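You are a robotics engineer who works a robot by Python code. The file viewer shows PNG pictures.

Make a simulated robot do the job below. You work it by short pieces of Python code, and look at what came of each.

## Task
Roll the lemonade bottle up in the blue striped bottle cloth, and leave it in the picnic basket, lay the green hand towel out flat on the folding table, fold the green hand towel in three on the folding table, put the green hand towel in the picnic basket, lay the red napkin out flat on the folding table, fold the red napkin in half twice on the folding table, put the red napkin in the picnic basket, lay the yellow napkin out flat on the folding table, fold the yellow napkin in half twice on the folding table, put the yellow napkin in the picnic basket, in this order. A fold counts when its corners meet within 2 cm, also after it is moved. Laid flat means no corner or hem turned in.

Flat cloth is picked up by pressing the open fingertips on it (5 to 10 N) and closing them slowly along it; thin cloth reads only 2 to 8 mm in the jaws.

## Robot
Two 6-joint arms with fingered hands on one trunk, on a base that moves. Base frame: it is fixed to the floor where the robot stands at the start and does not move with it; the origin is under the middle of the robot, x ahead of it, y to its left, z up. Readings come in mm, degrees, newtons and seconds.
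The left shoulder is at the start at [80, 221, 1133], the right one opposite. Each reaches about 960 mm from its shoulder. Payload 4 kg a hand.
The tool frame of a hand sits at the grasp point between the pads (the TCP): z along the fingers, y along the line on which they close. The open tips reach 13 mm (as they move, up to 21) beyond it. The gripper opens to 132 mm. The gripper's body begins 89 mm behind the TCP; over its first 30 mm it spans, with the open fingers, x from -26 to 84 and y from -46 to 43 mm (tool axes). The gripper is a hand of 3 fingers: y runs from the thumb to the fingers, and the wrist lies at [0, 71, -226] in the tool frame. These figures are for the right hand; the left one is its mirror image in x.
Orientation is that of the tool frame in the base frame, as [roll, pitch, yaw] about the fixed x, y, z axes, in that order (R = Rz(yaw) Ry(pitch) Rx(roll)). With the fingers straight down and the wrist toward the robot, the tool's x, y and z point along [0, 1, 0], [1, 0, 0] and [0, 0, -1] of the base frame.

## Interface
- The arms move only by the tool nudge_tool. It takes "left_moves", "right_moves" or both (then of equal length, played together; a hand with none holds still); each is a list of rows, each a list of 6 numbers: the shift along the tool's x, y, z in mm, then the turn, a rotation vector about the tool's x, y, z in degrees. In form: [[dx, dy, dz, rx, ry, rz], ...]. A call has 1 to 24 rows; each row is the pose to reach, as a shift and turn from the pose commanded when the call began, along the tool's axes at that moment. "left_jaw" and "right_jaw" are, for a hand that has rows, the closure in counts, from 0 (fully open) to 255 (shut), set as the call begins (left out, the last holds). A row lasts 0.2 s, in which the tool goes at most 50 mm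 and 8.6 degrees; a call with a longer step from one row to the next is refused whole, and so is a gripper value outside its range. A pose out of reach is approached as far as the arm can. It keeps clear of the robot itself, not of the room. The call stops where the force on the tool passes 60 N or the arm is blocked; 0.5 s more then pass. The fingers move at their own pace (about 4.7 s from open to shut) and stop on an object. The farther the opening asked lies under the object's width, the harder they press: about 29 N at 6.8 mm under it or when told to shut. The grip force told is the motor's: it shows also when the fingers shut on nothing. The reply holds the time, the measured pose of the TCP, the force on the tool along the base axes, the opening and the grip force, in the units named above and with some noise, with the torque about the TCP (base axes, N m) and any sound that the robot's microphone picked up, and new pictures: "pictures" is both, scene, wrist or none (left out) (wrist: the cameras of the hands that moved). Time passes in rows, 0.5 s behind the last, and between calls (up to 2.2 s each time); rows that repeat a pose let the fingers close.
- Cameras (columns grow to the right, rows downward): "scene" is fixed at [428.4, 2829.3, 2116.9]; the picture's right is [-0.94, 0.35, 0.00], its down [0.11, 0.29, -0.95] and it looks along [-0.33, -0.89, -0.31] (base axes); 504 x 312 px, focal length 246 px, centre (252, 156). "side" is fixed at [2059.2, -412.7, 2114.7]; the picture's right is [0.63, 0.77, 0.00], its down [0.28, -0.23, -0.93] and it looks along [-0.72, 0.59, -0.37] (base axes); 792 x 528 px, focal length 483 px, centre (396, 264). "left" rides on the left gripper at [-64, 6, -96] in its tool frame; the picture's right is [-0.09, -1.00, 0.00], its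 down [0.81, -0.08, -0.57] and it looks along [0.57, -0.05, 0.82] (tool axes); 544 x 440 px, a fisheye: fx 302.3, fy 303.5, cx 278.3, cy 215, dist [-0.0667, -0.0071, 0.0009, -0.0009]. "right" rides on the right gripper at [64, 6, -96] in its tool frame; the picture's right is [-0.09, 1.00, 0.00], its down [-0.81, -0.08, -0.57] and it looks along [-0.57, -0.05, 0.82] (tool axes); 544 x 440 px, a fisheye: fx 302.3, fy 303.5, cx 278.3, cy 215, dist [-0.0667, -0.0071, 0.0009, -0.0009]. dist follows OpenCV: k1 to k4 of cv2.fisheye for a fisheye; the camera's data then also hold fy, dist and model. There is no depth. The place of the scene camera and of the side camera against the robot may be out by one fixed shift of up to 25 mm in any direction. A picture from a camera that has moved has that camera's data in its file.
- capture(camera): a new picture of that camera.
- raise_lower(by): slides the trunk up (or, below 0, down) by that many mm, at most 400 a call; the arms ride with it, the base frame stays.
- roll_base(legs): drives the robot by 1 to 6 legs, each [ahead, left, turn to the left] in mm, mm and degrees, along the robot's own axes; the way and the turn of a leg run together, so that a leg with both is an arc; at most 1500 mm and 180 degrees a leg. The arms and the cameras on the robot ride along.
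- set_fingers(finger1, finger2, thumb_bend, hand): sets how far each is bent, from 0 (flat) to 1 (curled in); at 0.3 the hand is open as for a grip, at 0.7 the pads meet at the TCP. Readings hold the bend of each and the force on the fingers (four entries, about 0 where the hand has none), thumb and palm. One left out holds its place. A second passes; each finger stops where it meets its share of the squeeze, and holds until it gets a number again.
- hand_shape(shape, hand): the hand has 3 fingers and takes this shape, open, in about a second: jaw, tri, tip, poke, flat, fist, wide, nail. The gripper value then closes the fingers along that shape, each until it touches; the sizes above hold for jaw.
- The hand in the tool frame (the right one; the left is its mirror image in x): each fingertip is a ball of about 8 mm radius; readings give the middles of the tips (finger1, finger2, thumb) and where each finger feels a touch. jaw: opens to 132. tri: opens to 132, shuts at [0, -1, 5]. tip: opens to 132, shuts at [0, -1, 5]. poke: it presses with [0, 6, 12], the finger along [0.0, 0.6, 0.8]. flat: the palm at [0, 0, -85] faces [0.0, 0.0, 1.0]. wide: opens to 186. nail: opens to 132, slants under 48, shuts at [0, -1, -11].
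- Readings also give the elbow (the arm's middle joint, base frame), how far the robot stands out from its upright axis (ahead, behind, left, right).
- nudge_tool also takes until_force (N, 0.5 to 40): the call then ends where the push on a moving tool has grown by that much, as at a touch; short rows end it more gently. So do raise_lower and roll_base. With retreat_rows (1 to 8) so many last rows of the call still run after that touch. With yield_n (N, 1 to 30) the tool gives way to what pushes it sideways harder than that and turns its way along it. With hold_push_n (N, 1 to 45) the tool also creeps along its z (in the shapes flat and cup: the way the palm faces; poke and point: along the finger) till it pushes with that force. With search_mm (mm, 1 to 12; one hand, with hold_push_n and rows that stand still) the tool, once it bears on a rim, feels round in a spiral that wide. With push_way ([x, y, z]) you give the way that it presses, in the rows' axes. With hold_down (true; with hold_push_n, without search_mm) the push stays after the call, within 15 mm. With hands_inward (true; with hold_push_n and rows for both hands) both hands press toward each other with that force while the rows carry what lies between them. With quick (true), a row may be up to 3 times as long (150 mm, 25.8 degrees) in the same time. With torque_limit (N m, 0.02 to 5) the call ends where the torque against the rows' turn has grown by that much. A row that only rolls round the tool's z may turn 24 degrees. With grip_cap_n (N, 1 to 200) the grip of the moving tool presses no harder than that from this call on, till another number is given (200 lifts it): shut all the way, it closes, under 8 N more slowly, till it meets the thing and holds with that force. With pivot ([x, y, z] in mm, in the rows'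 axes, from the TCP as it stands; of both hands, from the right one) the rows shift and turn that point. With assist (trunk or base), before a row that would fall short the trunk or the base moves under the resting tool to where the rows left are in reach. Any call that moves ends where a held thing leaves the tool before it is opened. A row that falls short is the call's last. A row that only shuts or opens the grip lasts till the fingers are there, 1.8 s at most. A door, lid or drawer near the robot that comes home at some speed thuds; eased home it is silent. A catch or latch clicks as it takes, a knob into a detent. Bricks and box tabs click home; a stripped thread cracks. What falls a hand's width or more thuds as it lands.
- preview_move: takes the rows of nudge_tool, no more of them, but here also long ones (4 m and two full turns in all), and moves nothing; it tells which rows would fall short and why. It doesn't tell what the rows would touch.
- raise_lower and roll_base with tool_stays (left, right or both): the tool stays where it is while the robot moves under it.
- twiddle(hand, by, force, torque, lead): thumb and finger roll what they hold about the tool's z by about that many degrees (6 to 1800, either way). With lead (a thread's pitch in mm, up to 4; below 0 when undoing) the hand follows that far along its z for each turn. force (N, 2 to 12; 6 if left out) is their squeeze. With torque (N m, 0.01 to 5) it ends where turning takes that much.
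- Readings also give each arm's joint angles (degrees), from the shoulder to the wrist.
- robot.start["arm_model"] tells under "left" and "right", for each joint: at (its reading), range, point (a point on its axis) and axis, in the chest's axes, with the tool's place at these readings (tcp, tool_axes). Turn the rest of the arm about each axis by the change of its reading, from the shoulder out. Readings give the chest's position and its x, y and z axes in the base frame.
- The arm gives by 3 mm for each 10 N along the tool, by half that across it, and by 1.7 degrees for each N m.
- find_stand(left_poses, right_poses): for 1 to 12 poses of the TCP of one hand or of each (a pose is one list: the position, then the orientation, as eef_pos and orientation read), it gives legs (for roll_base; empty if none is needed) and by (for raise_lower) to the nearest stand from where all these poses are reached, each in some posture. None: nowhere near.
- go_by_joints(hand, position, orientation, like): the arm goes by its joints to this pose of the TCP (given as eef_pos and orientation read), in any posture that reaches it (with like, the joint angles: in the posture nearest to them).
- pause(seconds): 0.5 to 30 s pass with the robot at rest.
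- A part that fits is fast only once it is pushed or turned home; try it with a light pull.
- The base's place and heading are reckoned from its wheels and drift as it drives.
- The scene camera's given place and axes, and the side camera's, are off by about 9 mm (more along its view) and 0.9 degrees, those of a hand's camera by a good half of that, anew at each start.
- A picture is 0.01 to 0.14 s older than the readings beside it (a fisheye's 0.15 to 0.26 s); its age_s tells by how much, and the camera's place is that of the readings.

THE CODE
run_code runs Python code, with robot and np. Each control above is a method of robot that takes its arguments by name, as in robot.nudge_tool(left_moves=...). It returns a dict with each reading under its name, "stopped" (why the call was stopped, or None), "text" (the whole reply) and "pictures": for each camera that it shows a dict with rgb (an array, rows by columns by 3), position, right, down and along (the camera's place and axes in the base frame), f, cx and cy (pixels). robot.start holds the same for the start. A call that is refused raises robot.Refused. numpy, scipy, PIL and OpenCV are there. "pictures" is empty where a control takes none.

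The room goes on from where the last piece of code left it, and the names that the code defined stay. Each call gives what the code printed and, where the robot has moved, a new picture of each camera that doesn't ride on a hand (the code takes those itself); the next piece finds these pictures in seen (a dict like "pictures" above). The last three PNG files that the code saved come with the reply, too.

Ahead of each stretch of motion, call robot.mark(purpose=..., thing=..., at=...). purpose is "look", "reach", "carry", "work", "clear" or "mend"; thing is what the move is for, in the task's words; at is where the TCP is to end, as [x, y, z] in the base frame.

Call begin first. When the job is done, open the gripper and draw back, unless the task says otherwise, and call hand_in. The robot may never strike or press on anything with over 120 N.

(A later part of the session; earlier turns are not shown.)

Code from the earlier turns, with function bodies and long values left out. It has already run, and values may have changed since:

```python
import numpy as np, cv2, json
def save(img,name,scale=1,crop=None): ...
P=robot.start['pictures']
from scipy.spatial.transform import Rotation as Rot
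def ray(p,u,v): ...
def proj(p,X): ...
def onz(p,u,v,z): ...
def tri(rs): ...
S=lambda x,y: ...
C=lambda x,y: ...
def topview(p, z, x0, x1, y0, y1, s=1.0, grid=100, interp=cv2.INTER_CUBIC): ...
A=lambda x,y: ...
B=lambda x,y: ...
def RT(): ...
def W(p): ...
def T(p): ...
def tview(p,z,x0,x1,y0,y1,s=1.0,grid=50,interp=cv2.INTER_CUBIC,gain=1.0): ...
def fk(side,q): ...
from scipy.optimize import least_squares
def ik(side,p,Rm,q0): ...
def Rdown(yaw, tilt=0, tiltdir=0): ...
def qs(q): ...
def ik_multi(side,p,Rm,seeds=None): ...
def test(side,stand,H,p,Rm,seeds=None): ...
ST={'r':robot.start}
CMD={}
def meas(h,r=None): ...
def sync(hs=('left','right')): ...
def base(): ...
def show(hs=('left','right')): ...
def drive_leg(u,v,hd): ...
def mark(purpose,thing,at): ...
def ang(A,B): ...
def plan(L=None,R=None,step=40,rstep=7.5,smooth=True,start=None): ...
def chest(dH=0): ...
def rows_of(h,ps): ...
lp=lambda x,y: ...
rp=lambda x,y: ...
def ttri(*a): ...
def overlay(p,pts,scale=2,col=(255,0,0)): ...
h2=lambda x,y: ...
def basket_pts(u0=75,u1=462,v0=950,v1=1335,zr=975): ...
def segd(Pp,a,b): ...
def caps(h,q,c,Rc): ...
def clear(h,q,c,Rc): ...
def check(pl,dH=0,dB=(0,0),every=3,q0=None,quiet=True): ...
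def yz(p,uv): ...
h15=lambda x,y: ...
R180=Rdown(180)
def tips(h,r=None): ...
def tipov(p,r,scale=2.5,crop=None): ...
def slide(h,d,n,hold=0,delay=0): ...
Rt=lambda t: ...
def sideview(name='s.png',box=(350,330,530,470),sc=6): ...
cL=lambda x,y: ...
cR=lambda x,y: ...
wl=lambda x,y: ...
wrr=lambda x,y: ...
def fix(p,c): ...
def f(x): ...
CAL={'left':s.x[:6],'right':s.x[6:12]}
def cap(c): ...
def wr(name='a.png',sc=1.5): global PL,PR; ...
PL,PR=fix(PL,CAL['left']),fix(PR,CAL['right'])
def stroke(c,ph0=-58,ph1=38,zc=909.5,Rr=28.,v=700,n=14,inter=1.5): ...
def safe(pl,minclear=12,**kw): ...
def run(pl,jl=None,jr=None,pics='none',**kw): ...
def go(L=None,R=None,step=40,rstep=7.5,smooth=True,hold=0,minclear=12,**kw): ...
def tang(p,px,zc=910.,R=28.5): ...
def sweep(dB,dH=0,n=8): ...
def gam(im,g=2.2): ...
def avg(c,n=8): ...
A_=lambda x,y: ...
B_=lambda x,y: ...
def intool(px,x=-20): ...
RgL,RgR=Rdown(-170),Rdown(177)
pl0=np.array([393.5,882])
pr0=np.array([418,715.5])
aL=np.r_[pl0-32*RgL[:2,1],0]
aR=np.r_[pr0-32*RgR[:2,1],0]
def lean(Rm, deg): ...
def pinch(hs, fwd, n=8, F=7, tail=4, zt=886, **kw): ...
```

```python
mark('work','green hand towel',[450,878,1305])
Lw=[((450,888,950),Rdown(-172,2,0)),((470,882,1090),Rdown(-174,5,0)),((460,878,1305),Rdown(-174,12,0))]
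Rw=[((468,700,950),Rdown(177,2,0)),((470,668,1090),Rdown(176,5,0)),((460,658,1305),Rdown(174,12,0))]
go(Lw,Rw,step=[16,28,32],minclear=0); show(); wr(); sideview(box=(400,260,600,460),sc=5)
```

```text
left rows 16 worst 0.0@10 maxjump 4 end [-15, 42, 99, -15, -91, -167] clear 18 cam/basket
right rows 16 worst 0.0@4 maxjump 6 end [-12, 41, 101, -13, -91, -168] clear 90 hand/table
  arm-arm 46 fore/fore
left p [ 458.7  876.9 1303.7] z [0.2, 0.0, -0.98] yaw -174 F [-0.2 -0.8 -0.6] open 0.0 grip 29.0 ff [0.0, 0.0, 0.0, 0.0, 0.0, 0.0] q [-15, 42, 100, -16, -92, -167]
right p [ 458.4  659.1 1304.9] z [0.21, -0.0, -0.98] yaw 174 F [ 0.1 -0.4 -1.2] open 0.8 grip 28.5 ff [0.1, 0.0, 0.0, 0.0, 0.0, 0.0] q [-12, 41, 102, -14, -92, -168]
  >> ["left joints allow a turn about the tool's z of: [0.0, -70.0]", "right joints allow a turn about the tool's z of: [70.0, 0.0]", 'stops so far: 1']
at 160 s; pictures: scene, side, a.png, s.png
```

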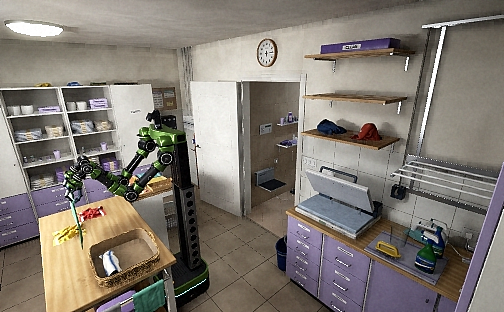

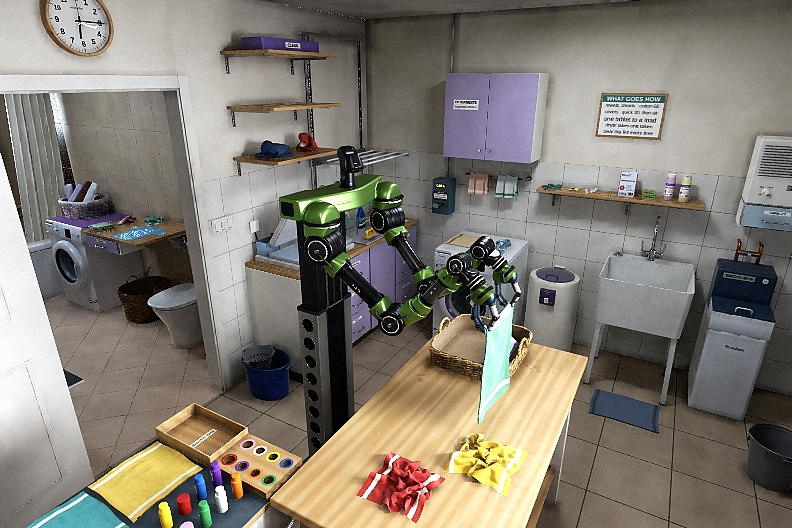

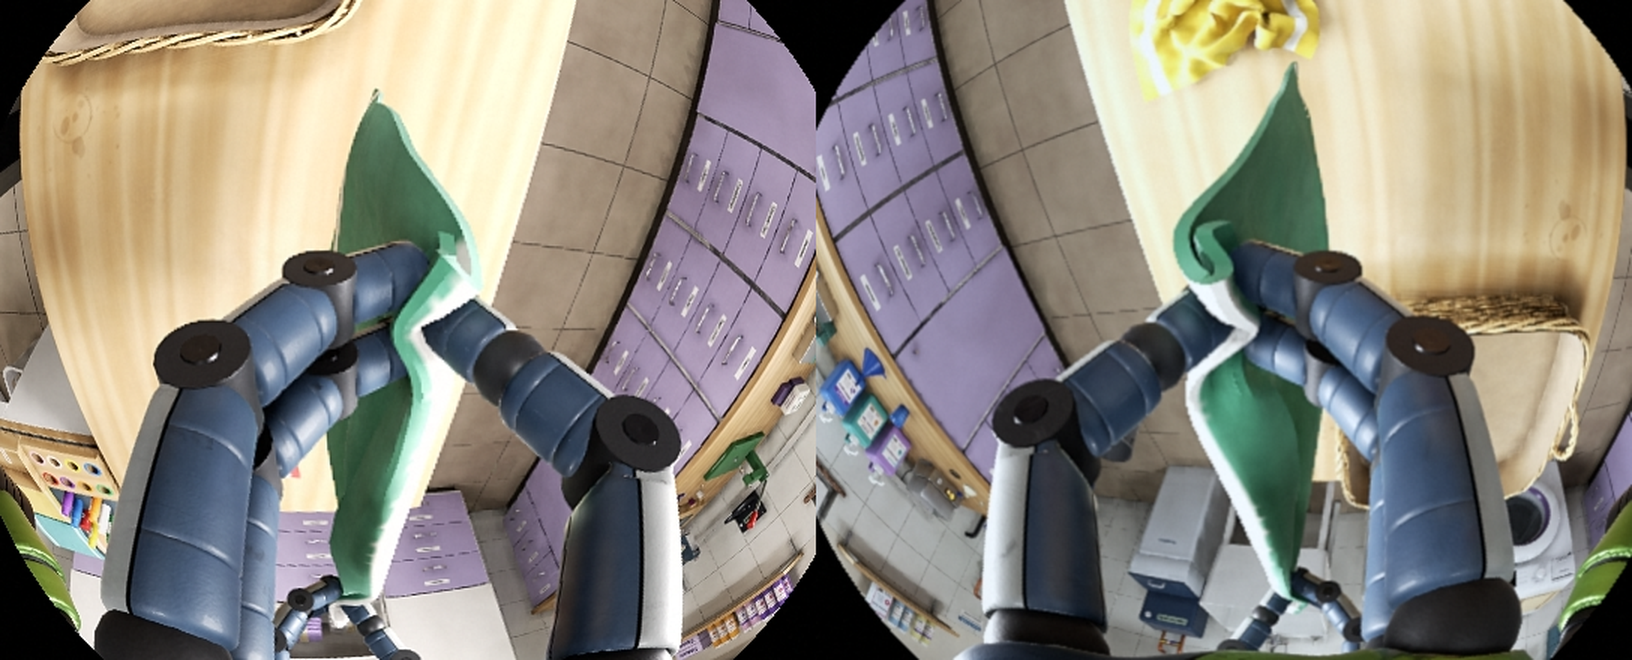

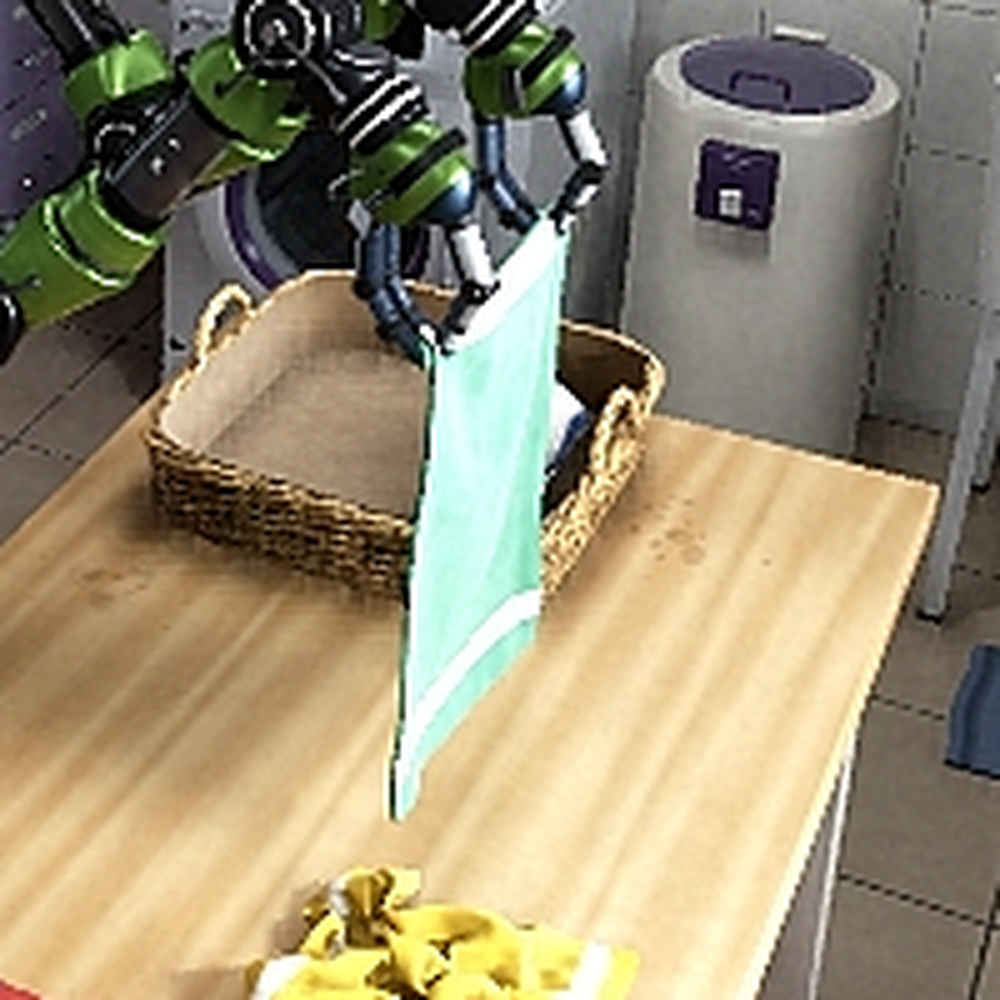

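```python
kp=[((40.4,816,883),S(543,295)),((45.9,514.3,883),S(412,428)),((375,813.5,883),S(789,378)),((375.3,510.6,883),S(682,538)),((643,941,885),S(1046,395)),((422,692,885),S(783,452)),((394,904,885),S(829,343)),
    ((458.7,876.9,1298),(556/5+399.5,226/5+259.5)),((458.4,659,1299),(438/5+399.5,345/5+259.5))]
def f(x): 
    q=fix(P['side'],x); return np.r_[np.concatenate([(proj(q,W(X))-uv)/(0.5 if i<7 else 1.) for i,(X,uv) in enumerate(kp)]),x[:3]/20,x[3:]/0.9]
s=least_squares(f,np.zeros(6)); print(s.x,np.round(s.fun,1)); CAL['side']=s.x
sd=cap('side')
print('bottom R',ttri((PR,wrr(1295,63)),(sd,(398/5+399.5,820/5+259.5))),'bottom L',ttri((PL,wl(377,90)),(sd,(535/5+399.5,648/5+259.5))))
save(tview(sd,885,0,730,100,1000,1.4),'b.png')
```

```text
[ 5.4 -2.3 15.9  0.4 -0.1 -0.5] [-1.3 -0.2  0.5  0.1 -0.5  1.1 -2.  -0.8  0.2 -0.8  2.3 -0.8  1.   0.4
 -2.   1.1  1.6  0.9  0.3 -0.1  0.8  0.4 -0.1 -0.6]
bottom R (array([466.1, 617.9, 931. ]), array([0.4, 0.4])) bottom L (array([487.5, 889.3, 921.2]), array([6.1, 6.1]))
at 160 s; pictures: b.png
```

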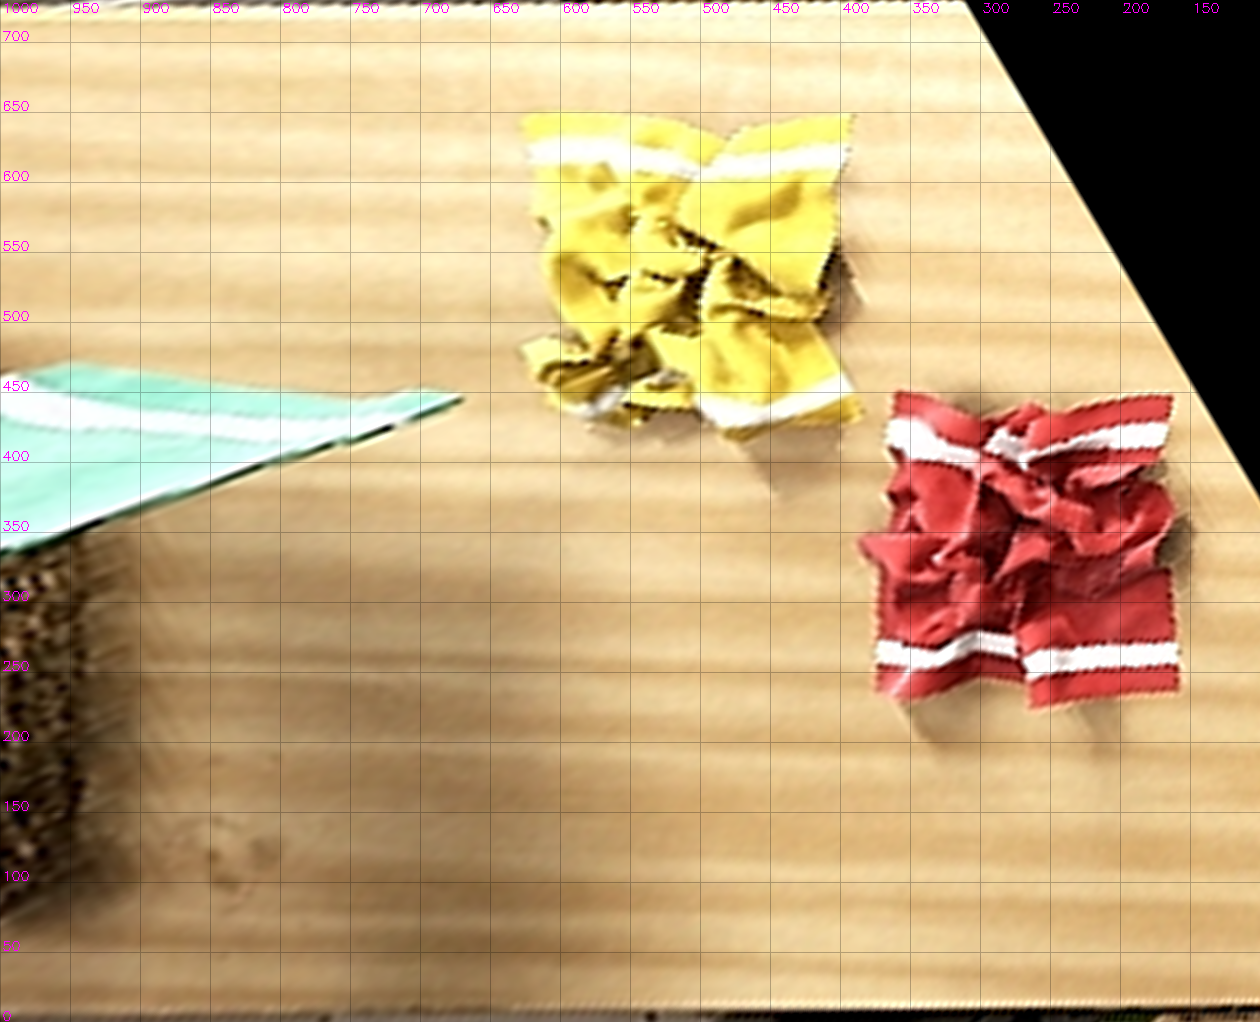

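```python
def pair(c,z,half,sk,tilt=0,yl=0,yr=0):
    n=np.array([-np.sin(np.radians(sk)),np.cos(np.radians(sk))]); c=np.array(c,float)
    return (np.r_[c+half*n,z],Rdown(180+sk+yl,tilt,sk)),(np.r_[c-half*n,z],Rdown(180+sk+yr,tilt,sk))
way=[((498,776),1278,3,12,4,-7),((468,773),1243,6,12,2,-9),((380,763),1163,6,10,1,-8),((250,747),1043,6,6,0,-7),((140,734),945,6,3,0,-6),((102,729.5),908,6,2,0,-6),((91,728),899,6,2,0,-6)]
ws=[pair(c,z,110,sk,t,yl,yr) for c,z,sk,t,yl,yr in way]
pl=plan([w[0] for w in ws],[w[1] for w in ws],step=[16,18,26,28,26,16,7]); 
mark('work','green hand towel',ws[-1][0][0])
run(safe(pl)); show(); wr(); sideview()
```

```text
left rows 29 worst 0.0@16 maxjump 4 end [-46, -22, 113, -35, -66, -120] clear 28 cam/basket
right rows 29 worst 0.0@17 maxjump 6 end [-18, -29, 117, -16, -48, -155] clear 84 hand/table
  arm-arm 86 fore/fore
left p [ 78.1 836.6 898.3] z [0.04, 0.01, -1.0] yaw -174 F [-0.2 -0.3  0.1] open 0.0 grip 29.4 ff [0.0, 0.0, 0.0, 0.0, 0.1, 0.0] q [-47, -22, 112, -36, -66, -120]
right p [101.  619.5 898. ] z [0.04, 0.0, -1.0] yaw 180 F [-0.1 -0.9  0.8] open 0.8 grip 28.7 ff [0.1, 0.0, 0.0, 0.1, 0.0, 0.0] q [-18, -29, 116, -17, -48, -154]
  >> ["left joints allow a turn about the tool's z of: [30.0, -70.0]", "right joints allow a turn about the tool's z of: [100.0, -10.0]", 'stops so far: 1']
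at 168 s; pictures: scene, side, a.png, s.png
```

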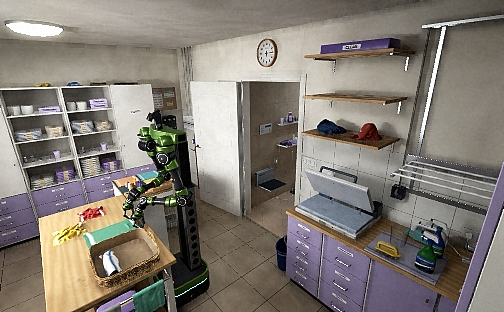

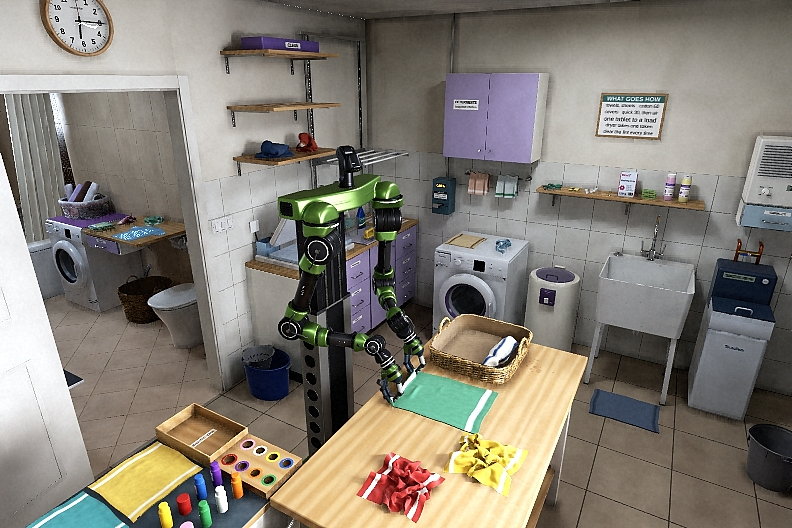

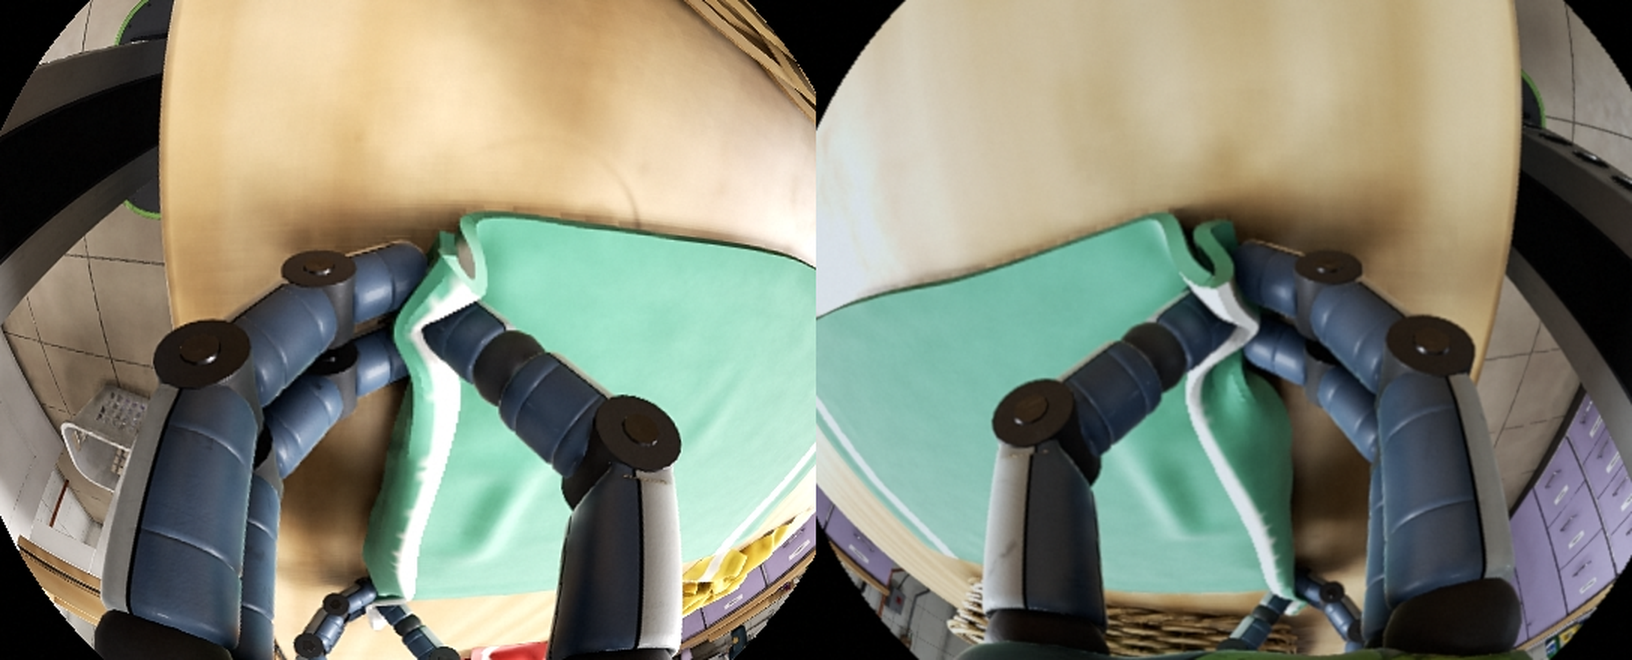

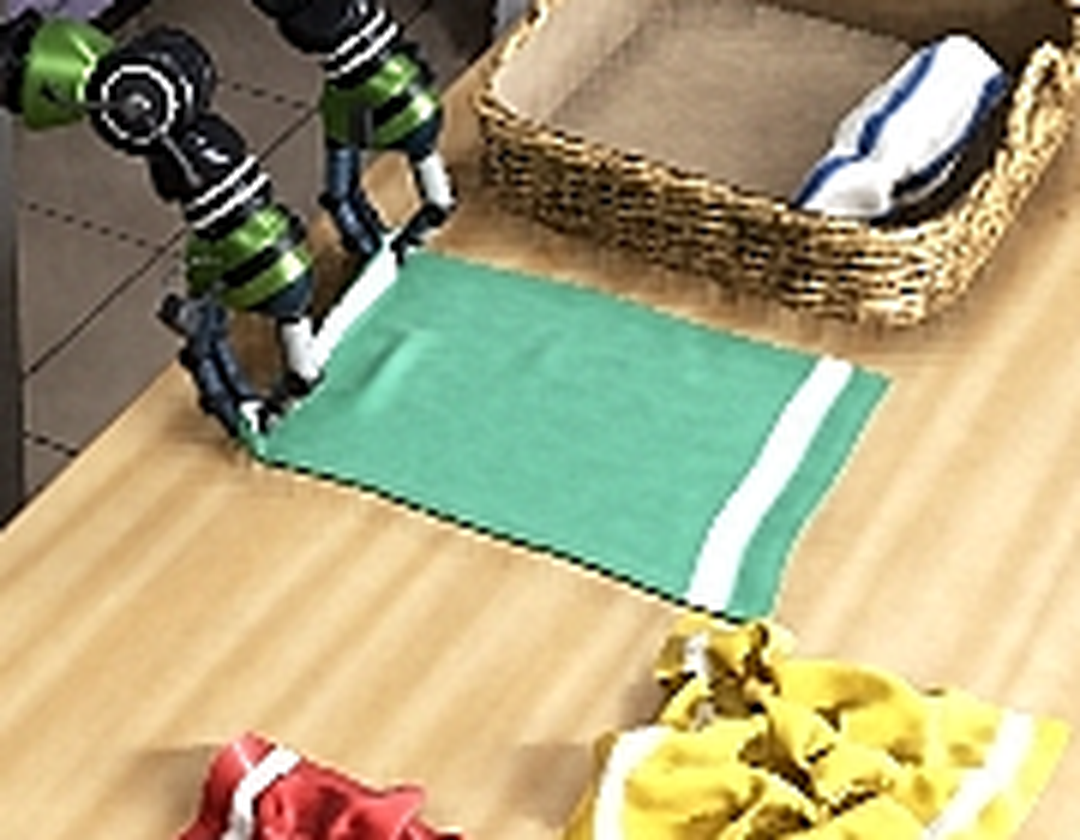

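```python
mark('clear','green hand towel',[50,835,940])
pl={h:slide(h,np.r_[25*CMD[h][1][:2,1],-1.5],9,1) for h in CMD}
run(pl,jl=150,jr=150); show(); wr('b.png')
go([(CMD['left'][0]+[0,0,45],CMD['left'][1])],[(CMD['right'][0]+[0,0,45],CMD['right'][1])],step=16,jl=162,jr=162); show(); wr(); sideview()
```

```text
left p [ 53.7 834.1 896.2] z [0.04, 0.01, -1.0] yaw -174 F [-0.3  0.3 -0.1] open 54.8 grip 0.0 ff [0.0, 0.0, 0.1, 0.0, 0.0, 0.0] q [-52, -24, 113, -38, -68, -115]
right p [ 76.1 619.1 896.6] z [0.04, 0.0, -1.0] yaw 180 F [ 0.8 -0.6 -0.6] open 30.7 grip 1.1 ff [0.0, 0.0, 0.1, 0.0, 0.0, 0.0] q [-21, -32, 118, -19, -47, -150]
  >> ["left joints allow a turn about the tool's z of: [40.0, -70.0]", "right joints allow a turn about the tool's z of: [100.0, -10.0]", 'stops so far: 1']
left rows 3 worst 0.0@2 maxjump 3 end [-51, -24, 121, -35, -74, -121] clear 48 cam/basket
right rows 3 worst 0.0@2 maxjump 3 end [-20, -33, 126, -17, -54, -154] clear 97 hand/table
  arm-arm 90 fore/fore
left p [ 53.3 833.5 941.1] z [0.04, 0.01, -1.0] yaw -174 F [ 0.   0.  -0.4] open 48.0 grip 0.1 ff [0.0, 0.0, 0.0, 0.1, 0.1, 0.0] q [-52, -25, 121, -36, -74, -119]
right p [ 75.2 619.6 941. ] z [0.03, 0.0, -1.0] yaw 180 F [ 0.2 -0.8 -0.8] open 47.4 grip 0.0 ff [0.1, 0.0, 0.0, 0.1, 0.1, 0.0] q [-21, -33, 126, -18, -54, -153]
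  >> ["left joints allow a turn about the tool's z of: [40.0, -60.0]", "right joints allow a turn about the tool's z of: [90.0, -10.0]", 'stops so far: 1']
at 171 s; pictures: scene, side, b.png, a.png, s.png
```

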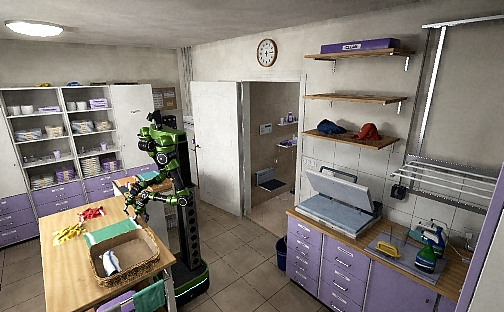

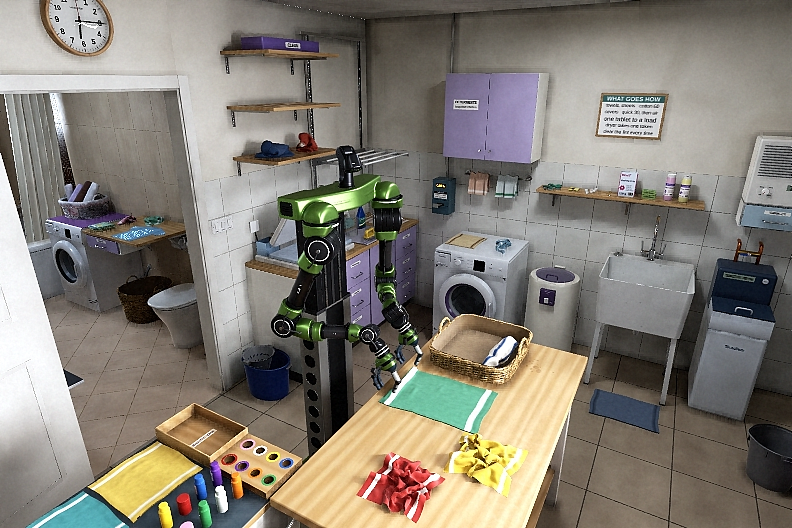

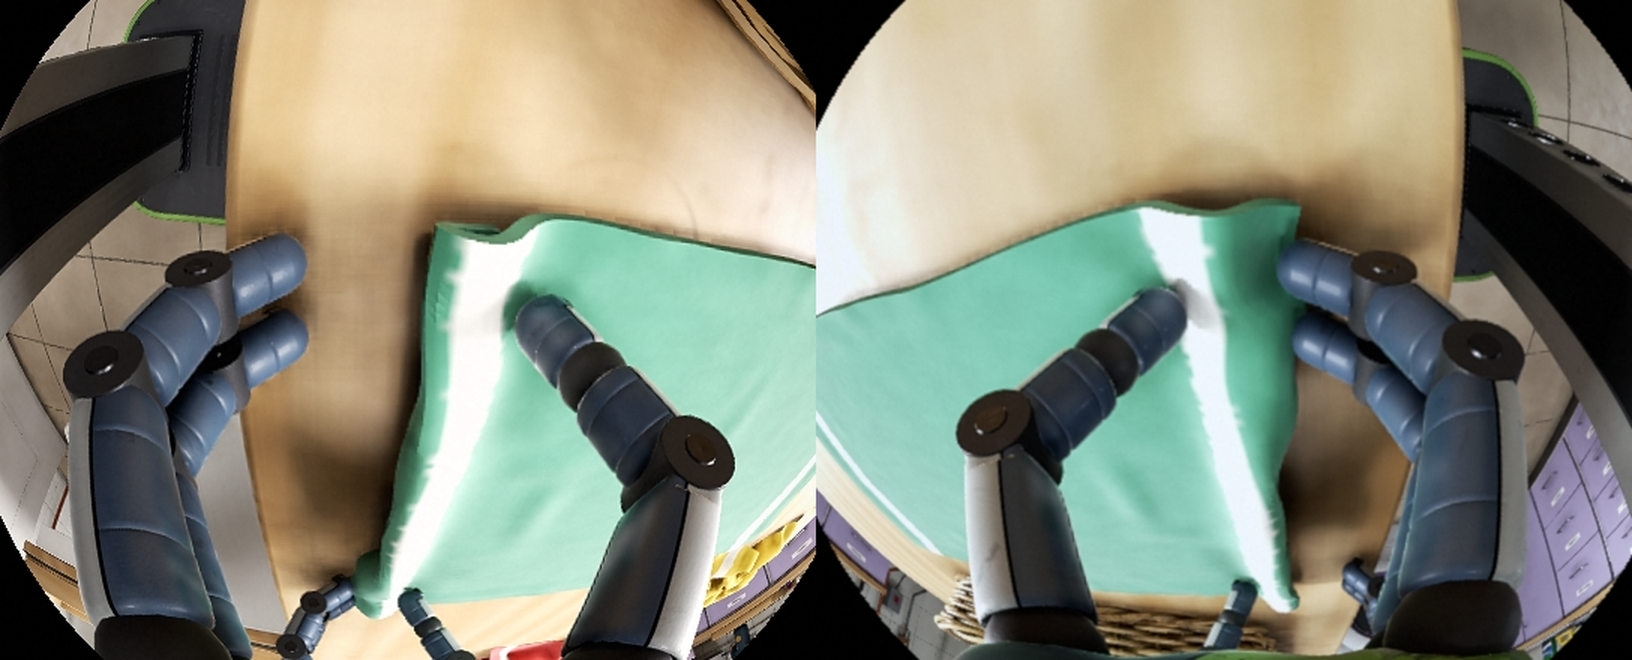

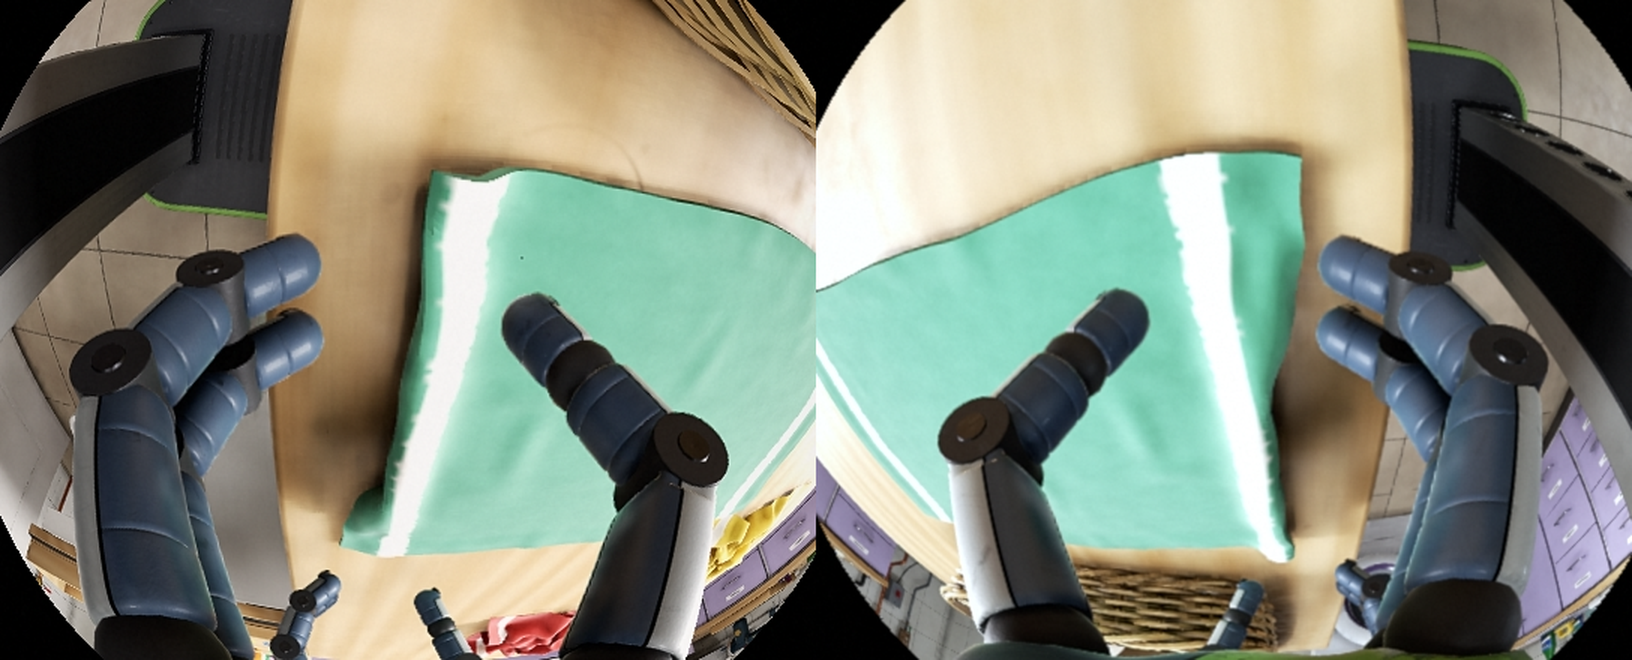

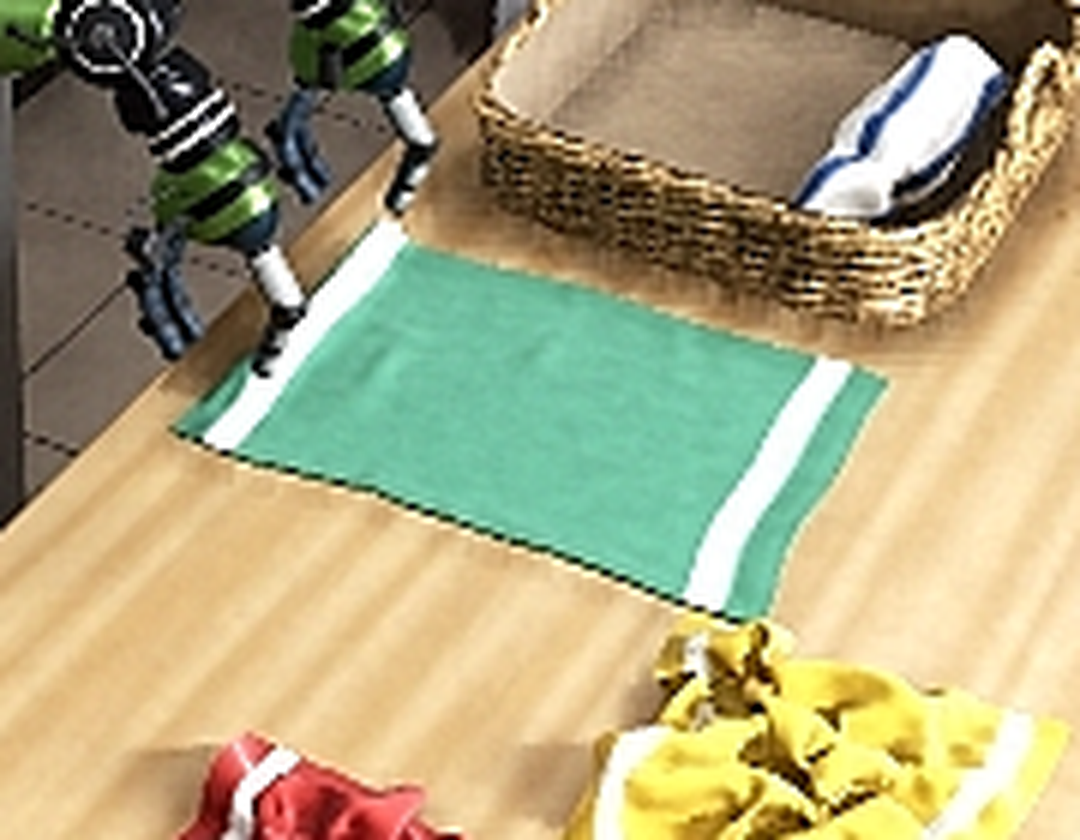

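```python
save(gam(avg('left',4),1.6),'a.png',7,(250,90,390,220))
save(gam(avg('right',4),1.6),'b.png',6,(230,240,380,400))
print('apex/left end',ttri((PL,wl(470,181)),(PR,wrr(1280,561))))
save(np.hstack([tview(PL,888,0,200,560,900,2.3),tview(PR,888,0,200,560,900,2.3)]),'s.png')
```

```text
apex/left end (array([ 65.4, 862.2, 905.5]), array([0.5, 0.5]))
at 171 s; pictures: a.png, b.png, s.png
```

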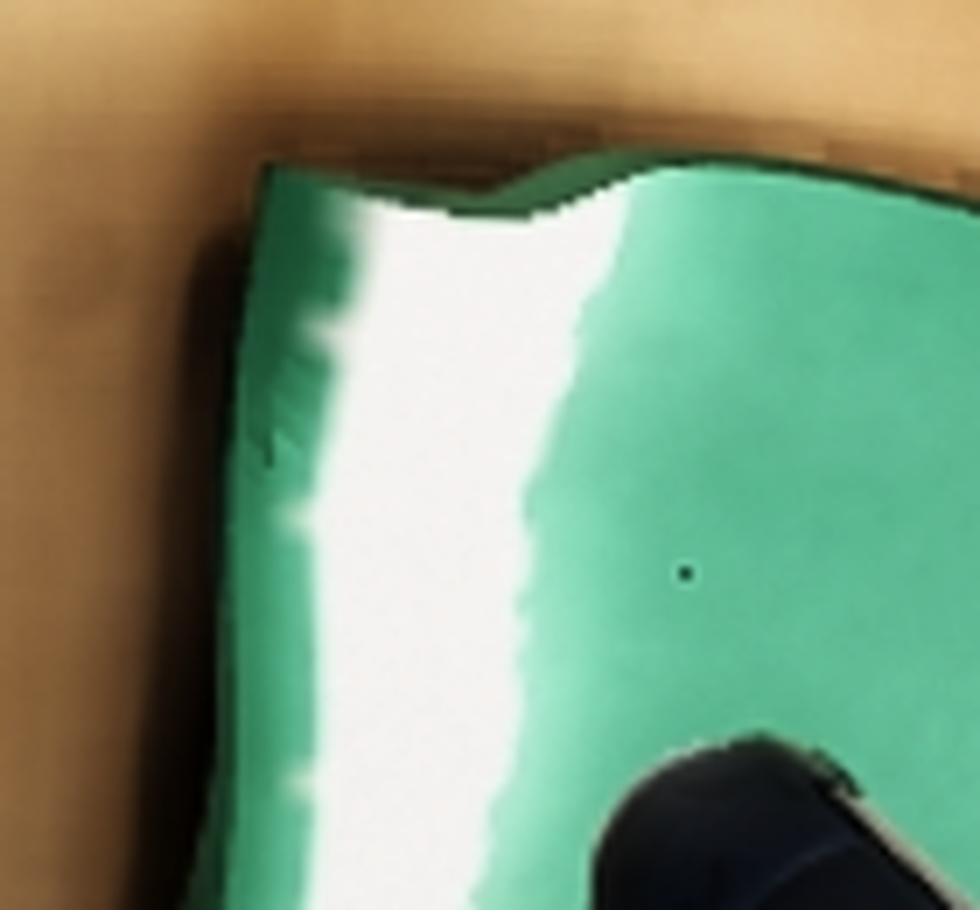

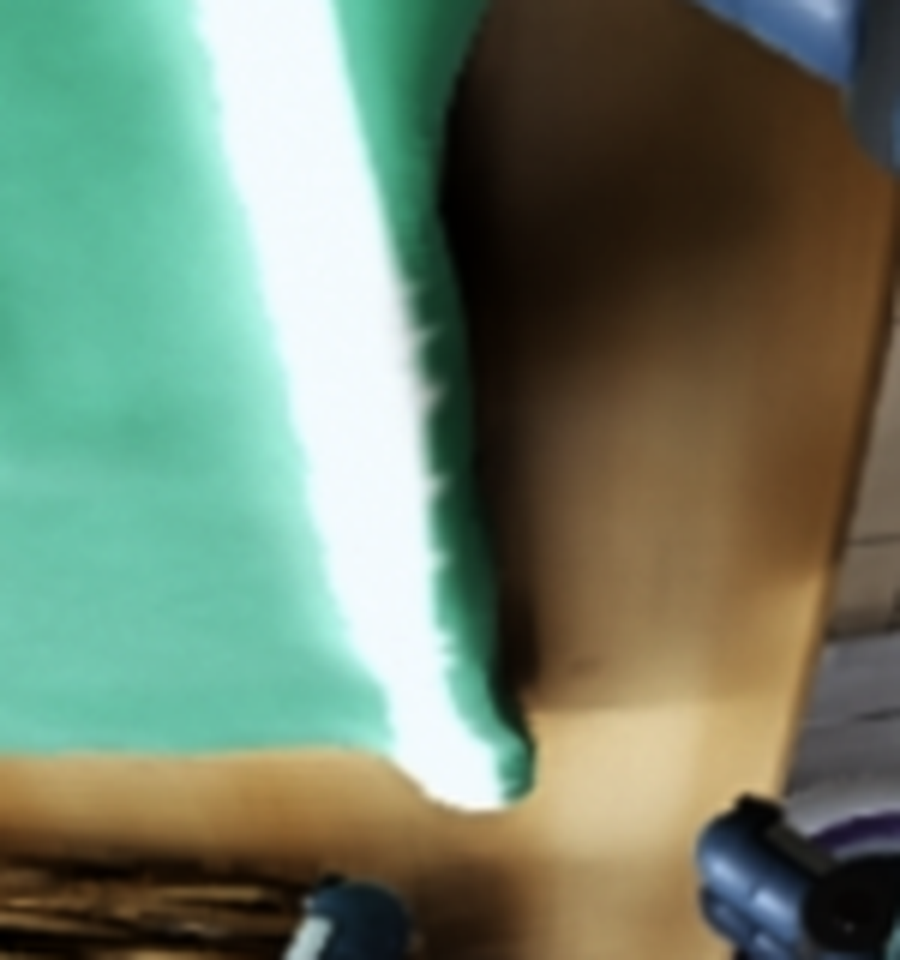

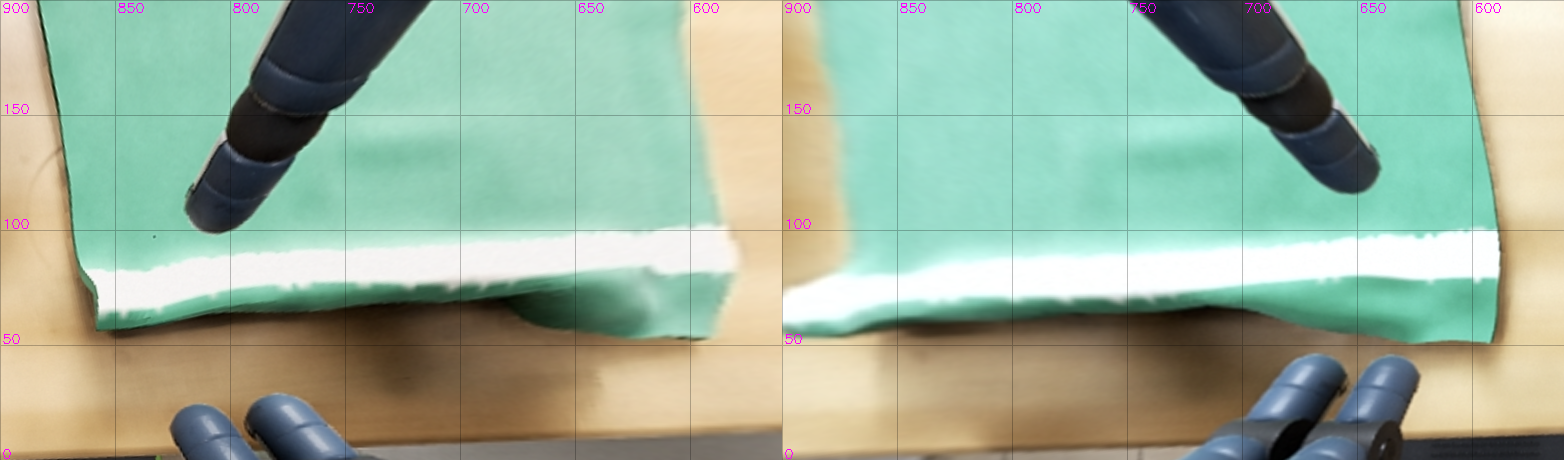

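```python
mark('reach','green hand towel',[420,880,940])
Rg=Rdown(186,3,6); Rg2=Rdown(183,3,3)
go([((250,858,965),Rg),((412,880,935),Rg)],[((270,642,965),Rg2),((438,666,935),Rg2)],step=[42,34]); show(); wr()
save(np.hstack([tview(PL,886,300,540,590,960,2.1),tview(PR,886,300,540,590,960,2.1)]),'b.png')
```

```text
left rows 10 worst 0.0@5 maxjump 10 end [-15, 21, 71, -17, -52, -154] clear 46 cam/basket
right rows 10 worst 0.0@8 maxjump 10 end [-11, 24, 66, -8, -48, -169] clear 120 hand/table
  arm-arm 91 fore/fore
left p [410.8 879.9 933.8] z [0.05, 0.01, -1.0] yaw -174 F [ 0.2 -0.2 -0.2] open 48.1 grip 0.0 ff [0.0, 0.0, 0.1, 0.1, 0.0, 0.0] q [-15, 20, 73, -18, -53, -154]
right p [436.8 665.8 934.4] z [0.05, -0.01, -1.0] yaw -177 F [-0.1 -0.6 -0.6] open 47.5 grip 0.1 ff [0.0, 0.1, 0.0, 0.0, 0.0, 0.1] q [-11, 23, 68, -8, -49, -168]
  >> ["left joints allow a turn about the tool's z of: [10.0, -110.0]", "right joints allow a turn about the tool's z of: [100.0, 0.0]", 'stops so far: 1']
at 174 s; pictures: scene, side, a.png, b.png
```

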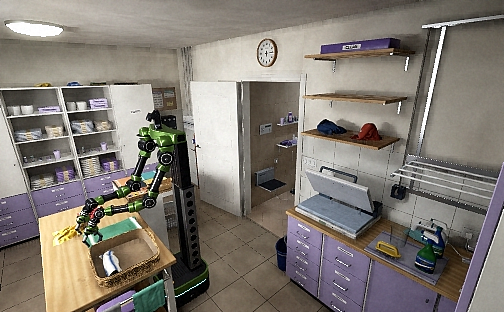

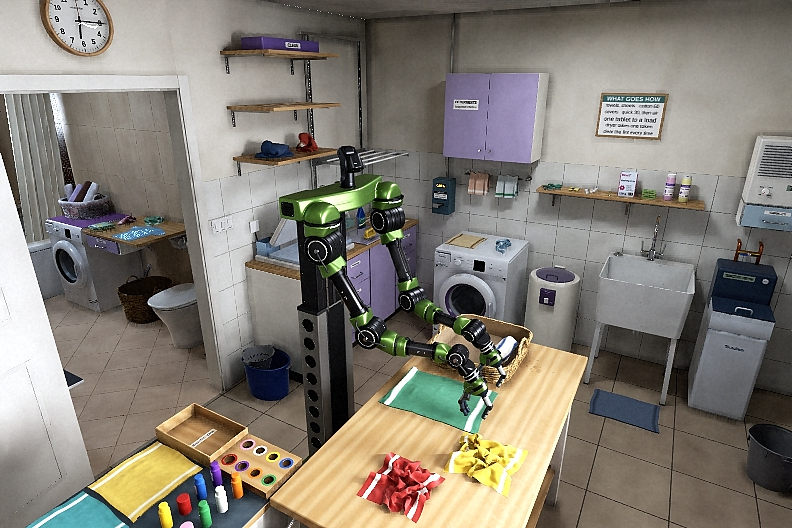

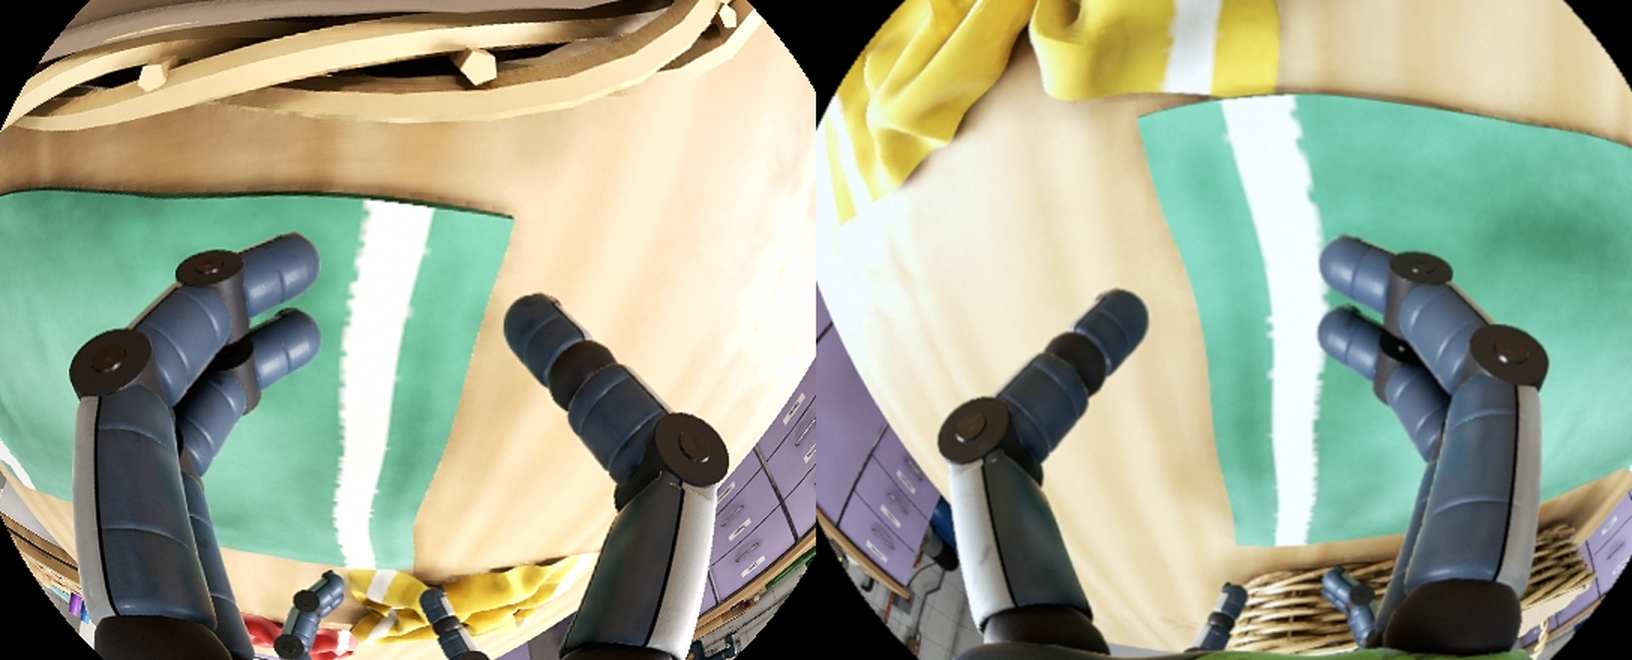

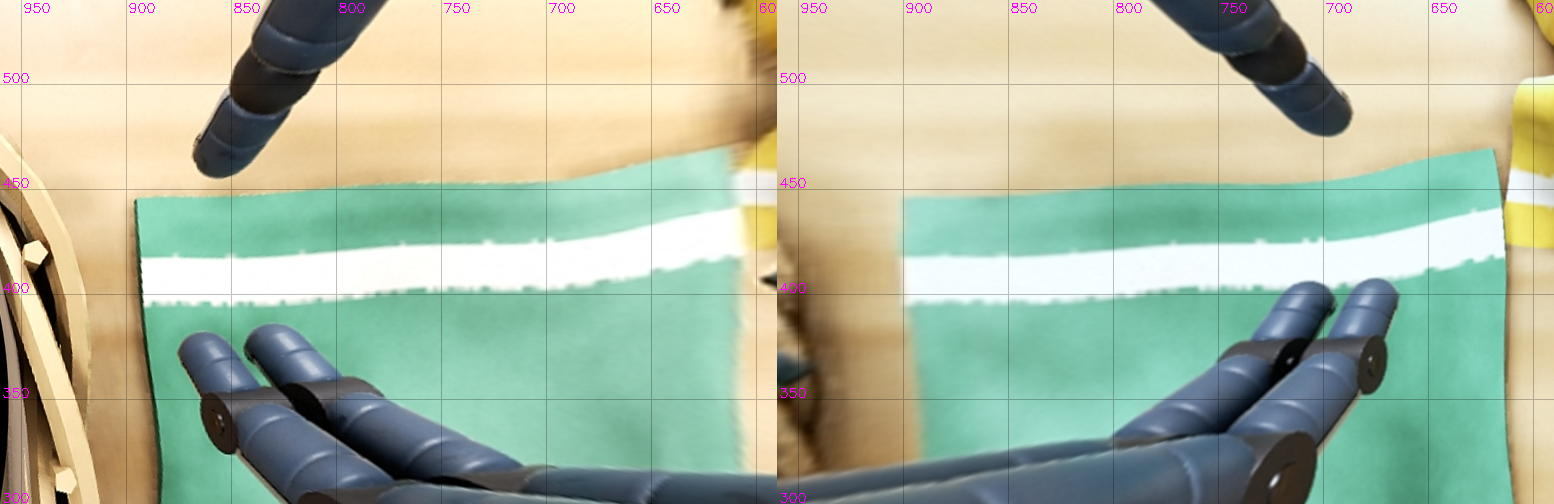

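```python
mark('work','green hand towel',[449,880,897])
Rg=Rdown(186,3,6); Rg2=Rdown(183,3,3)
go([((421,873,906),Rg)],[((440,648,906),Rg2)],step=14,minclear=0)
go([((421,873,888),Rg)],[((440,648,888),Rg2)],step=3,until_force=3,minclear=-10)
run({h:[CMD[h]]*3 for h in CMD},hold_push_n=4); show()
run({h:slide(h,(29,9,0),7) for h in CMD},hold_push_n=4); show(); sync()
run({h:slide(h,(0,0,20),2) for h in CMD}); sync(); wr(); sideview()
```

```text
left rows 3 worst 0.0@0 maxjump 3 end [-15, 23, 63, -20, -47, -151] clear 17 cam/basket
right rows 3 worst 0.0@2 maxjump 3 end [-9, 24, 62, -7, -43, -170] clear 91 hand/table
  arm-arm 95 fore/fore
left rows 6 worst 0.0@3 maxjump 1 end [-15, 24, 59, -21, -44, -149] clear -0 cam/basket
right rows 6 worst 0.0@2 maxjump 2 end [-9, 25, 57, -7, -39, -170] clear 73 hand/table
  arm-arm 101 fore/fore
left p [420.3 873.2 898.6] z [0.05, 0.01, -1.0] yaw -174 F [0.3 0.5 3.6] open 47.0 grip 0.1 ff [0.1, 0.0, 0.0, 0.0, 0.0, 0.1] q [-15, 23, 62, -20, -46, -150]
right p [439.  647.9 898.7] z [0.05, -0.01, -1.0] yaw -177 F [ 0.4 -1.4  3.9] open 47.9 grip 0.1 ff [0.1, 0.0, 0.0, 0.1, 0.1, 0.0] q [-9, 24, 60, -8, -42, -170]
  >> ["left joints allow a turn about the tool's z of: [10.0, -80.0]", "right joints allow a turn about the tool's z of: [80.0, 0.0]", 'stops so far: 1']
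left p [448.9 882.  898.2] z [0.05, 0.01, -1.0] yaw -174 F [-1.3  0.   2.2] open 48.1 grip 0.0 ff [0.0, 0.0, 0.1, 0.0, 0.0, 0.1] q [-14, 28, 54, -20, -42, -150]
right p [467.7 656.8 898.9] z [0.05, -0.01, -1.0] yaw -177 F [-2.  -1.3  3.4] open 47.8 grip 0.1 ff [0.0, 0.0, 0.1, 0.0, 0.0, 0.0] q [-10, 30, 50, -8, -38, -168]
  >> ["left joints allow a turn about the tool's z of: [10.0, -60.0]", "right joints allow a turn about the tool's z of: [60.0, 0.0]", 'stops so far: 1']
at 182 s; pictures: scene, side, a.png, s.png
```

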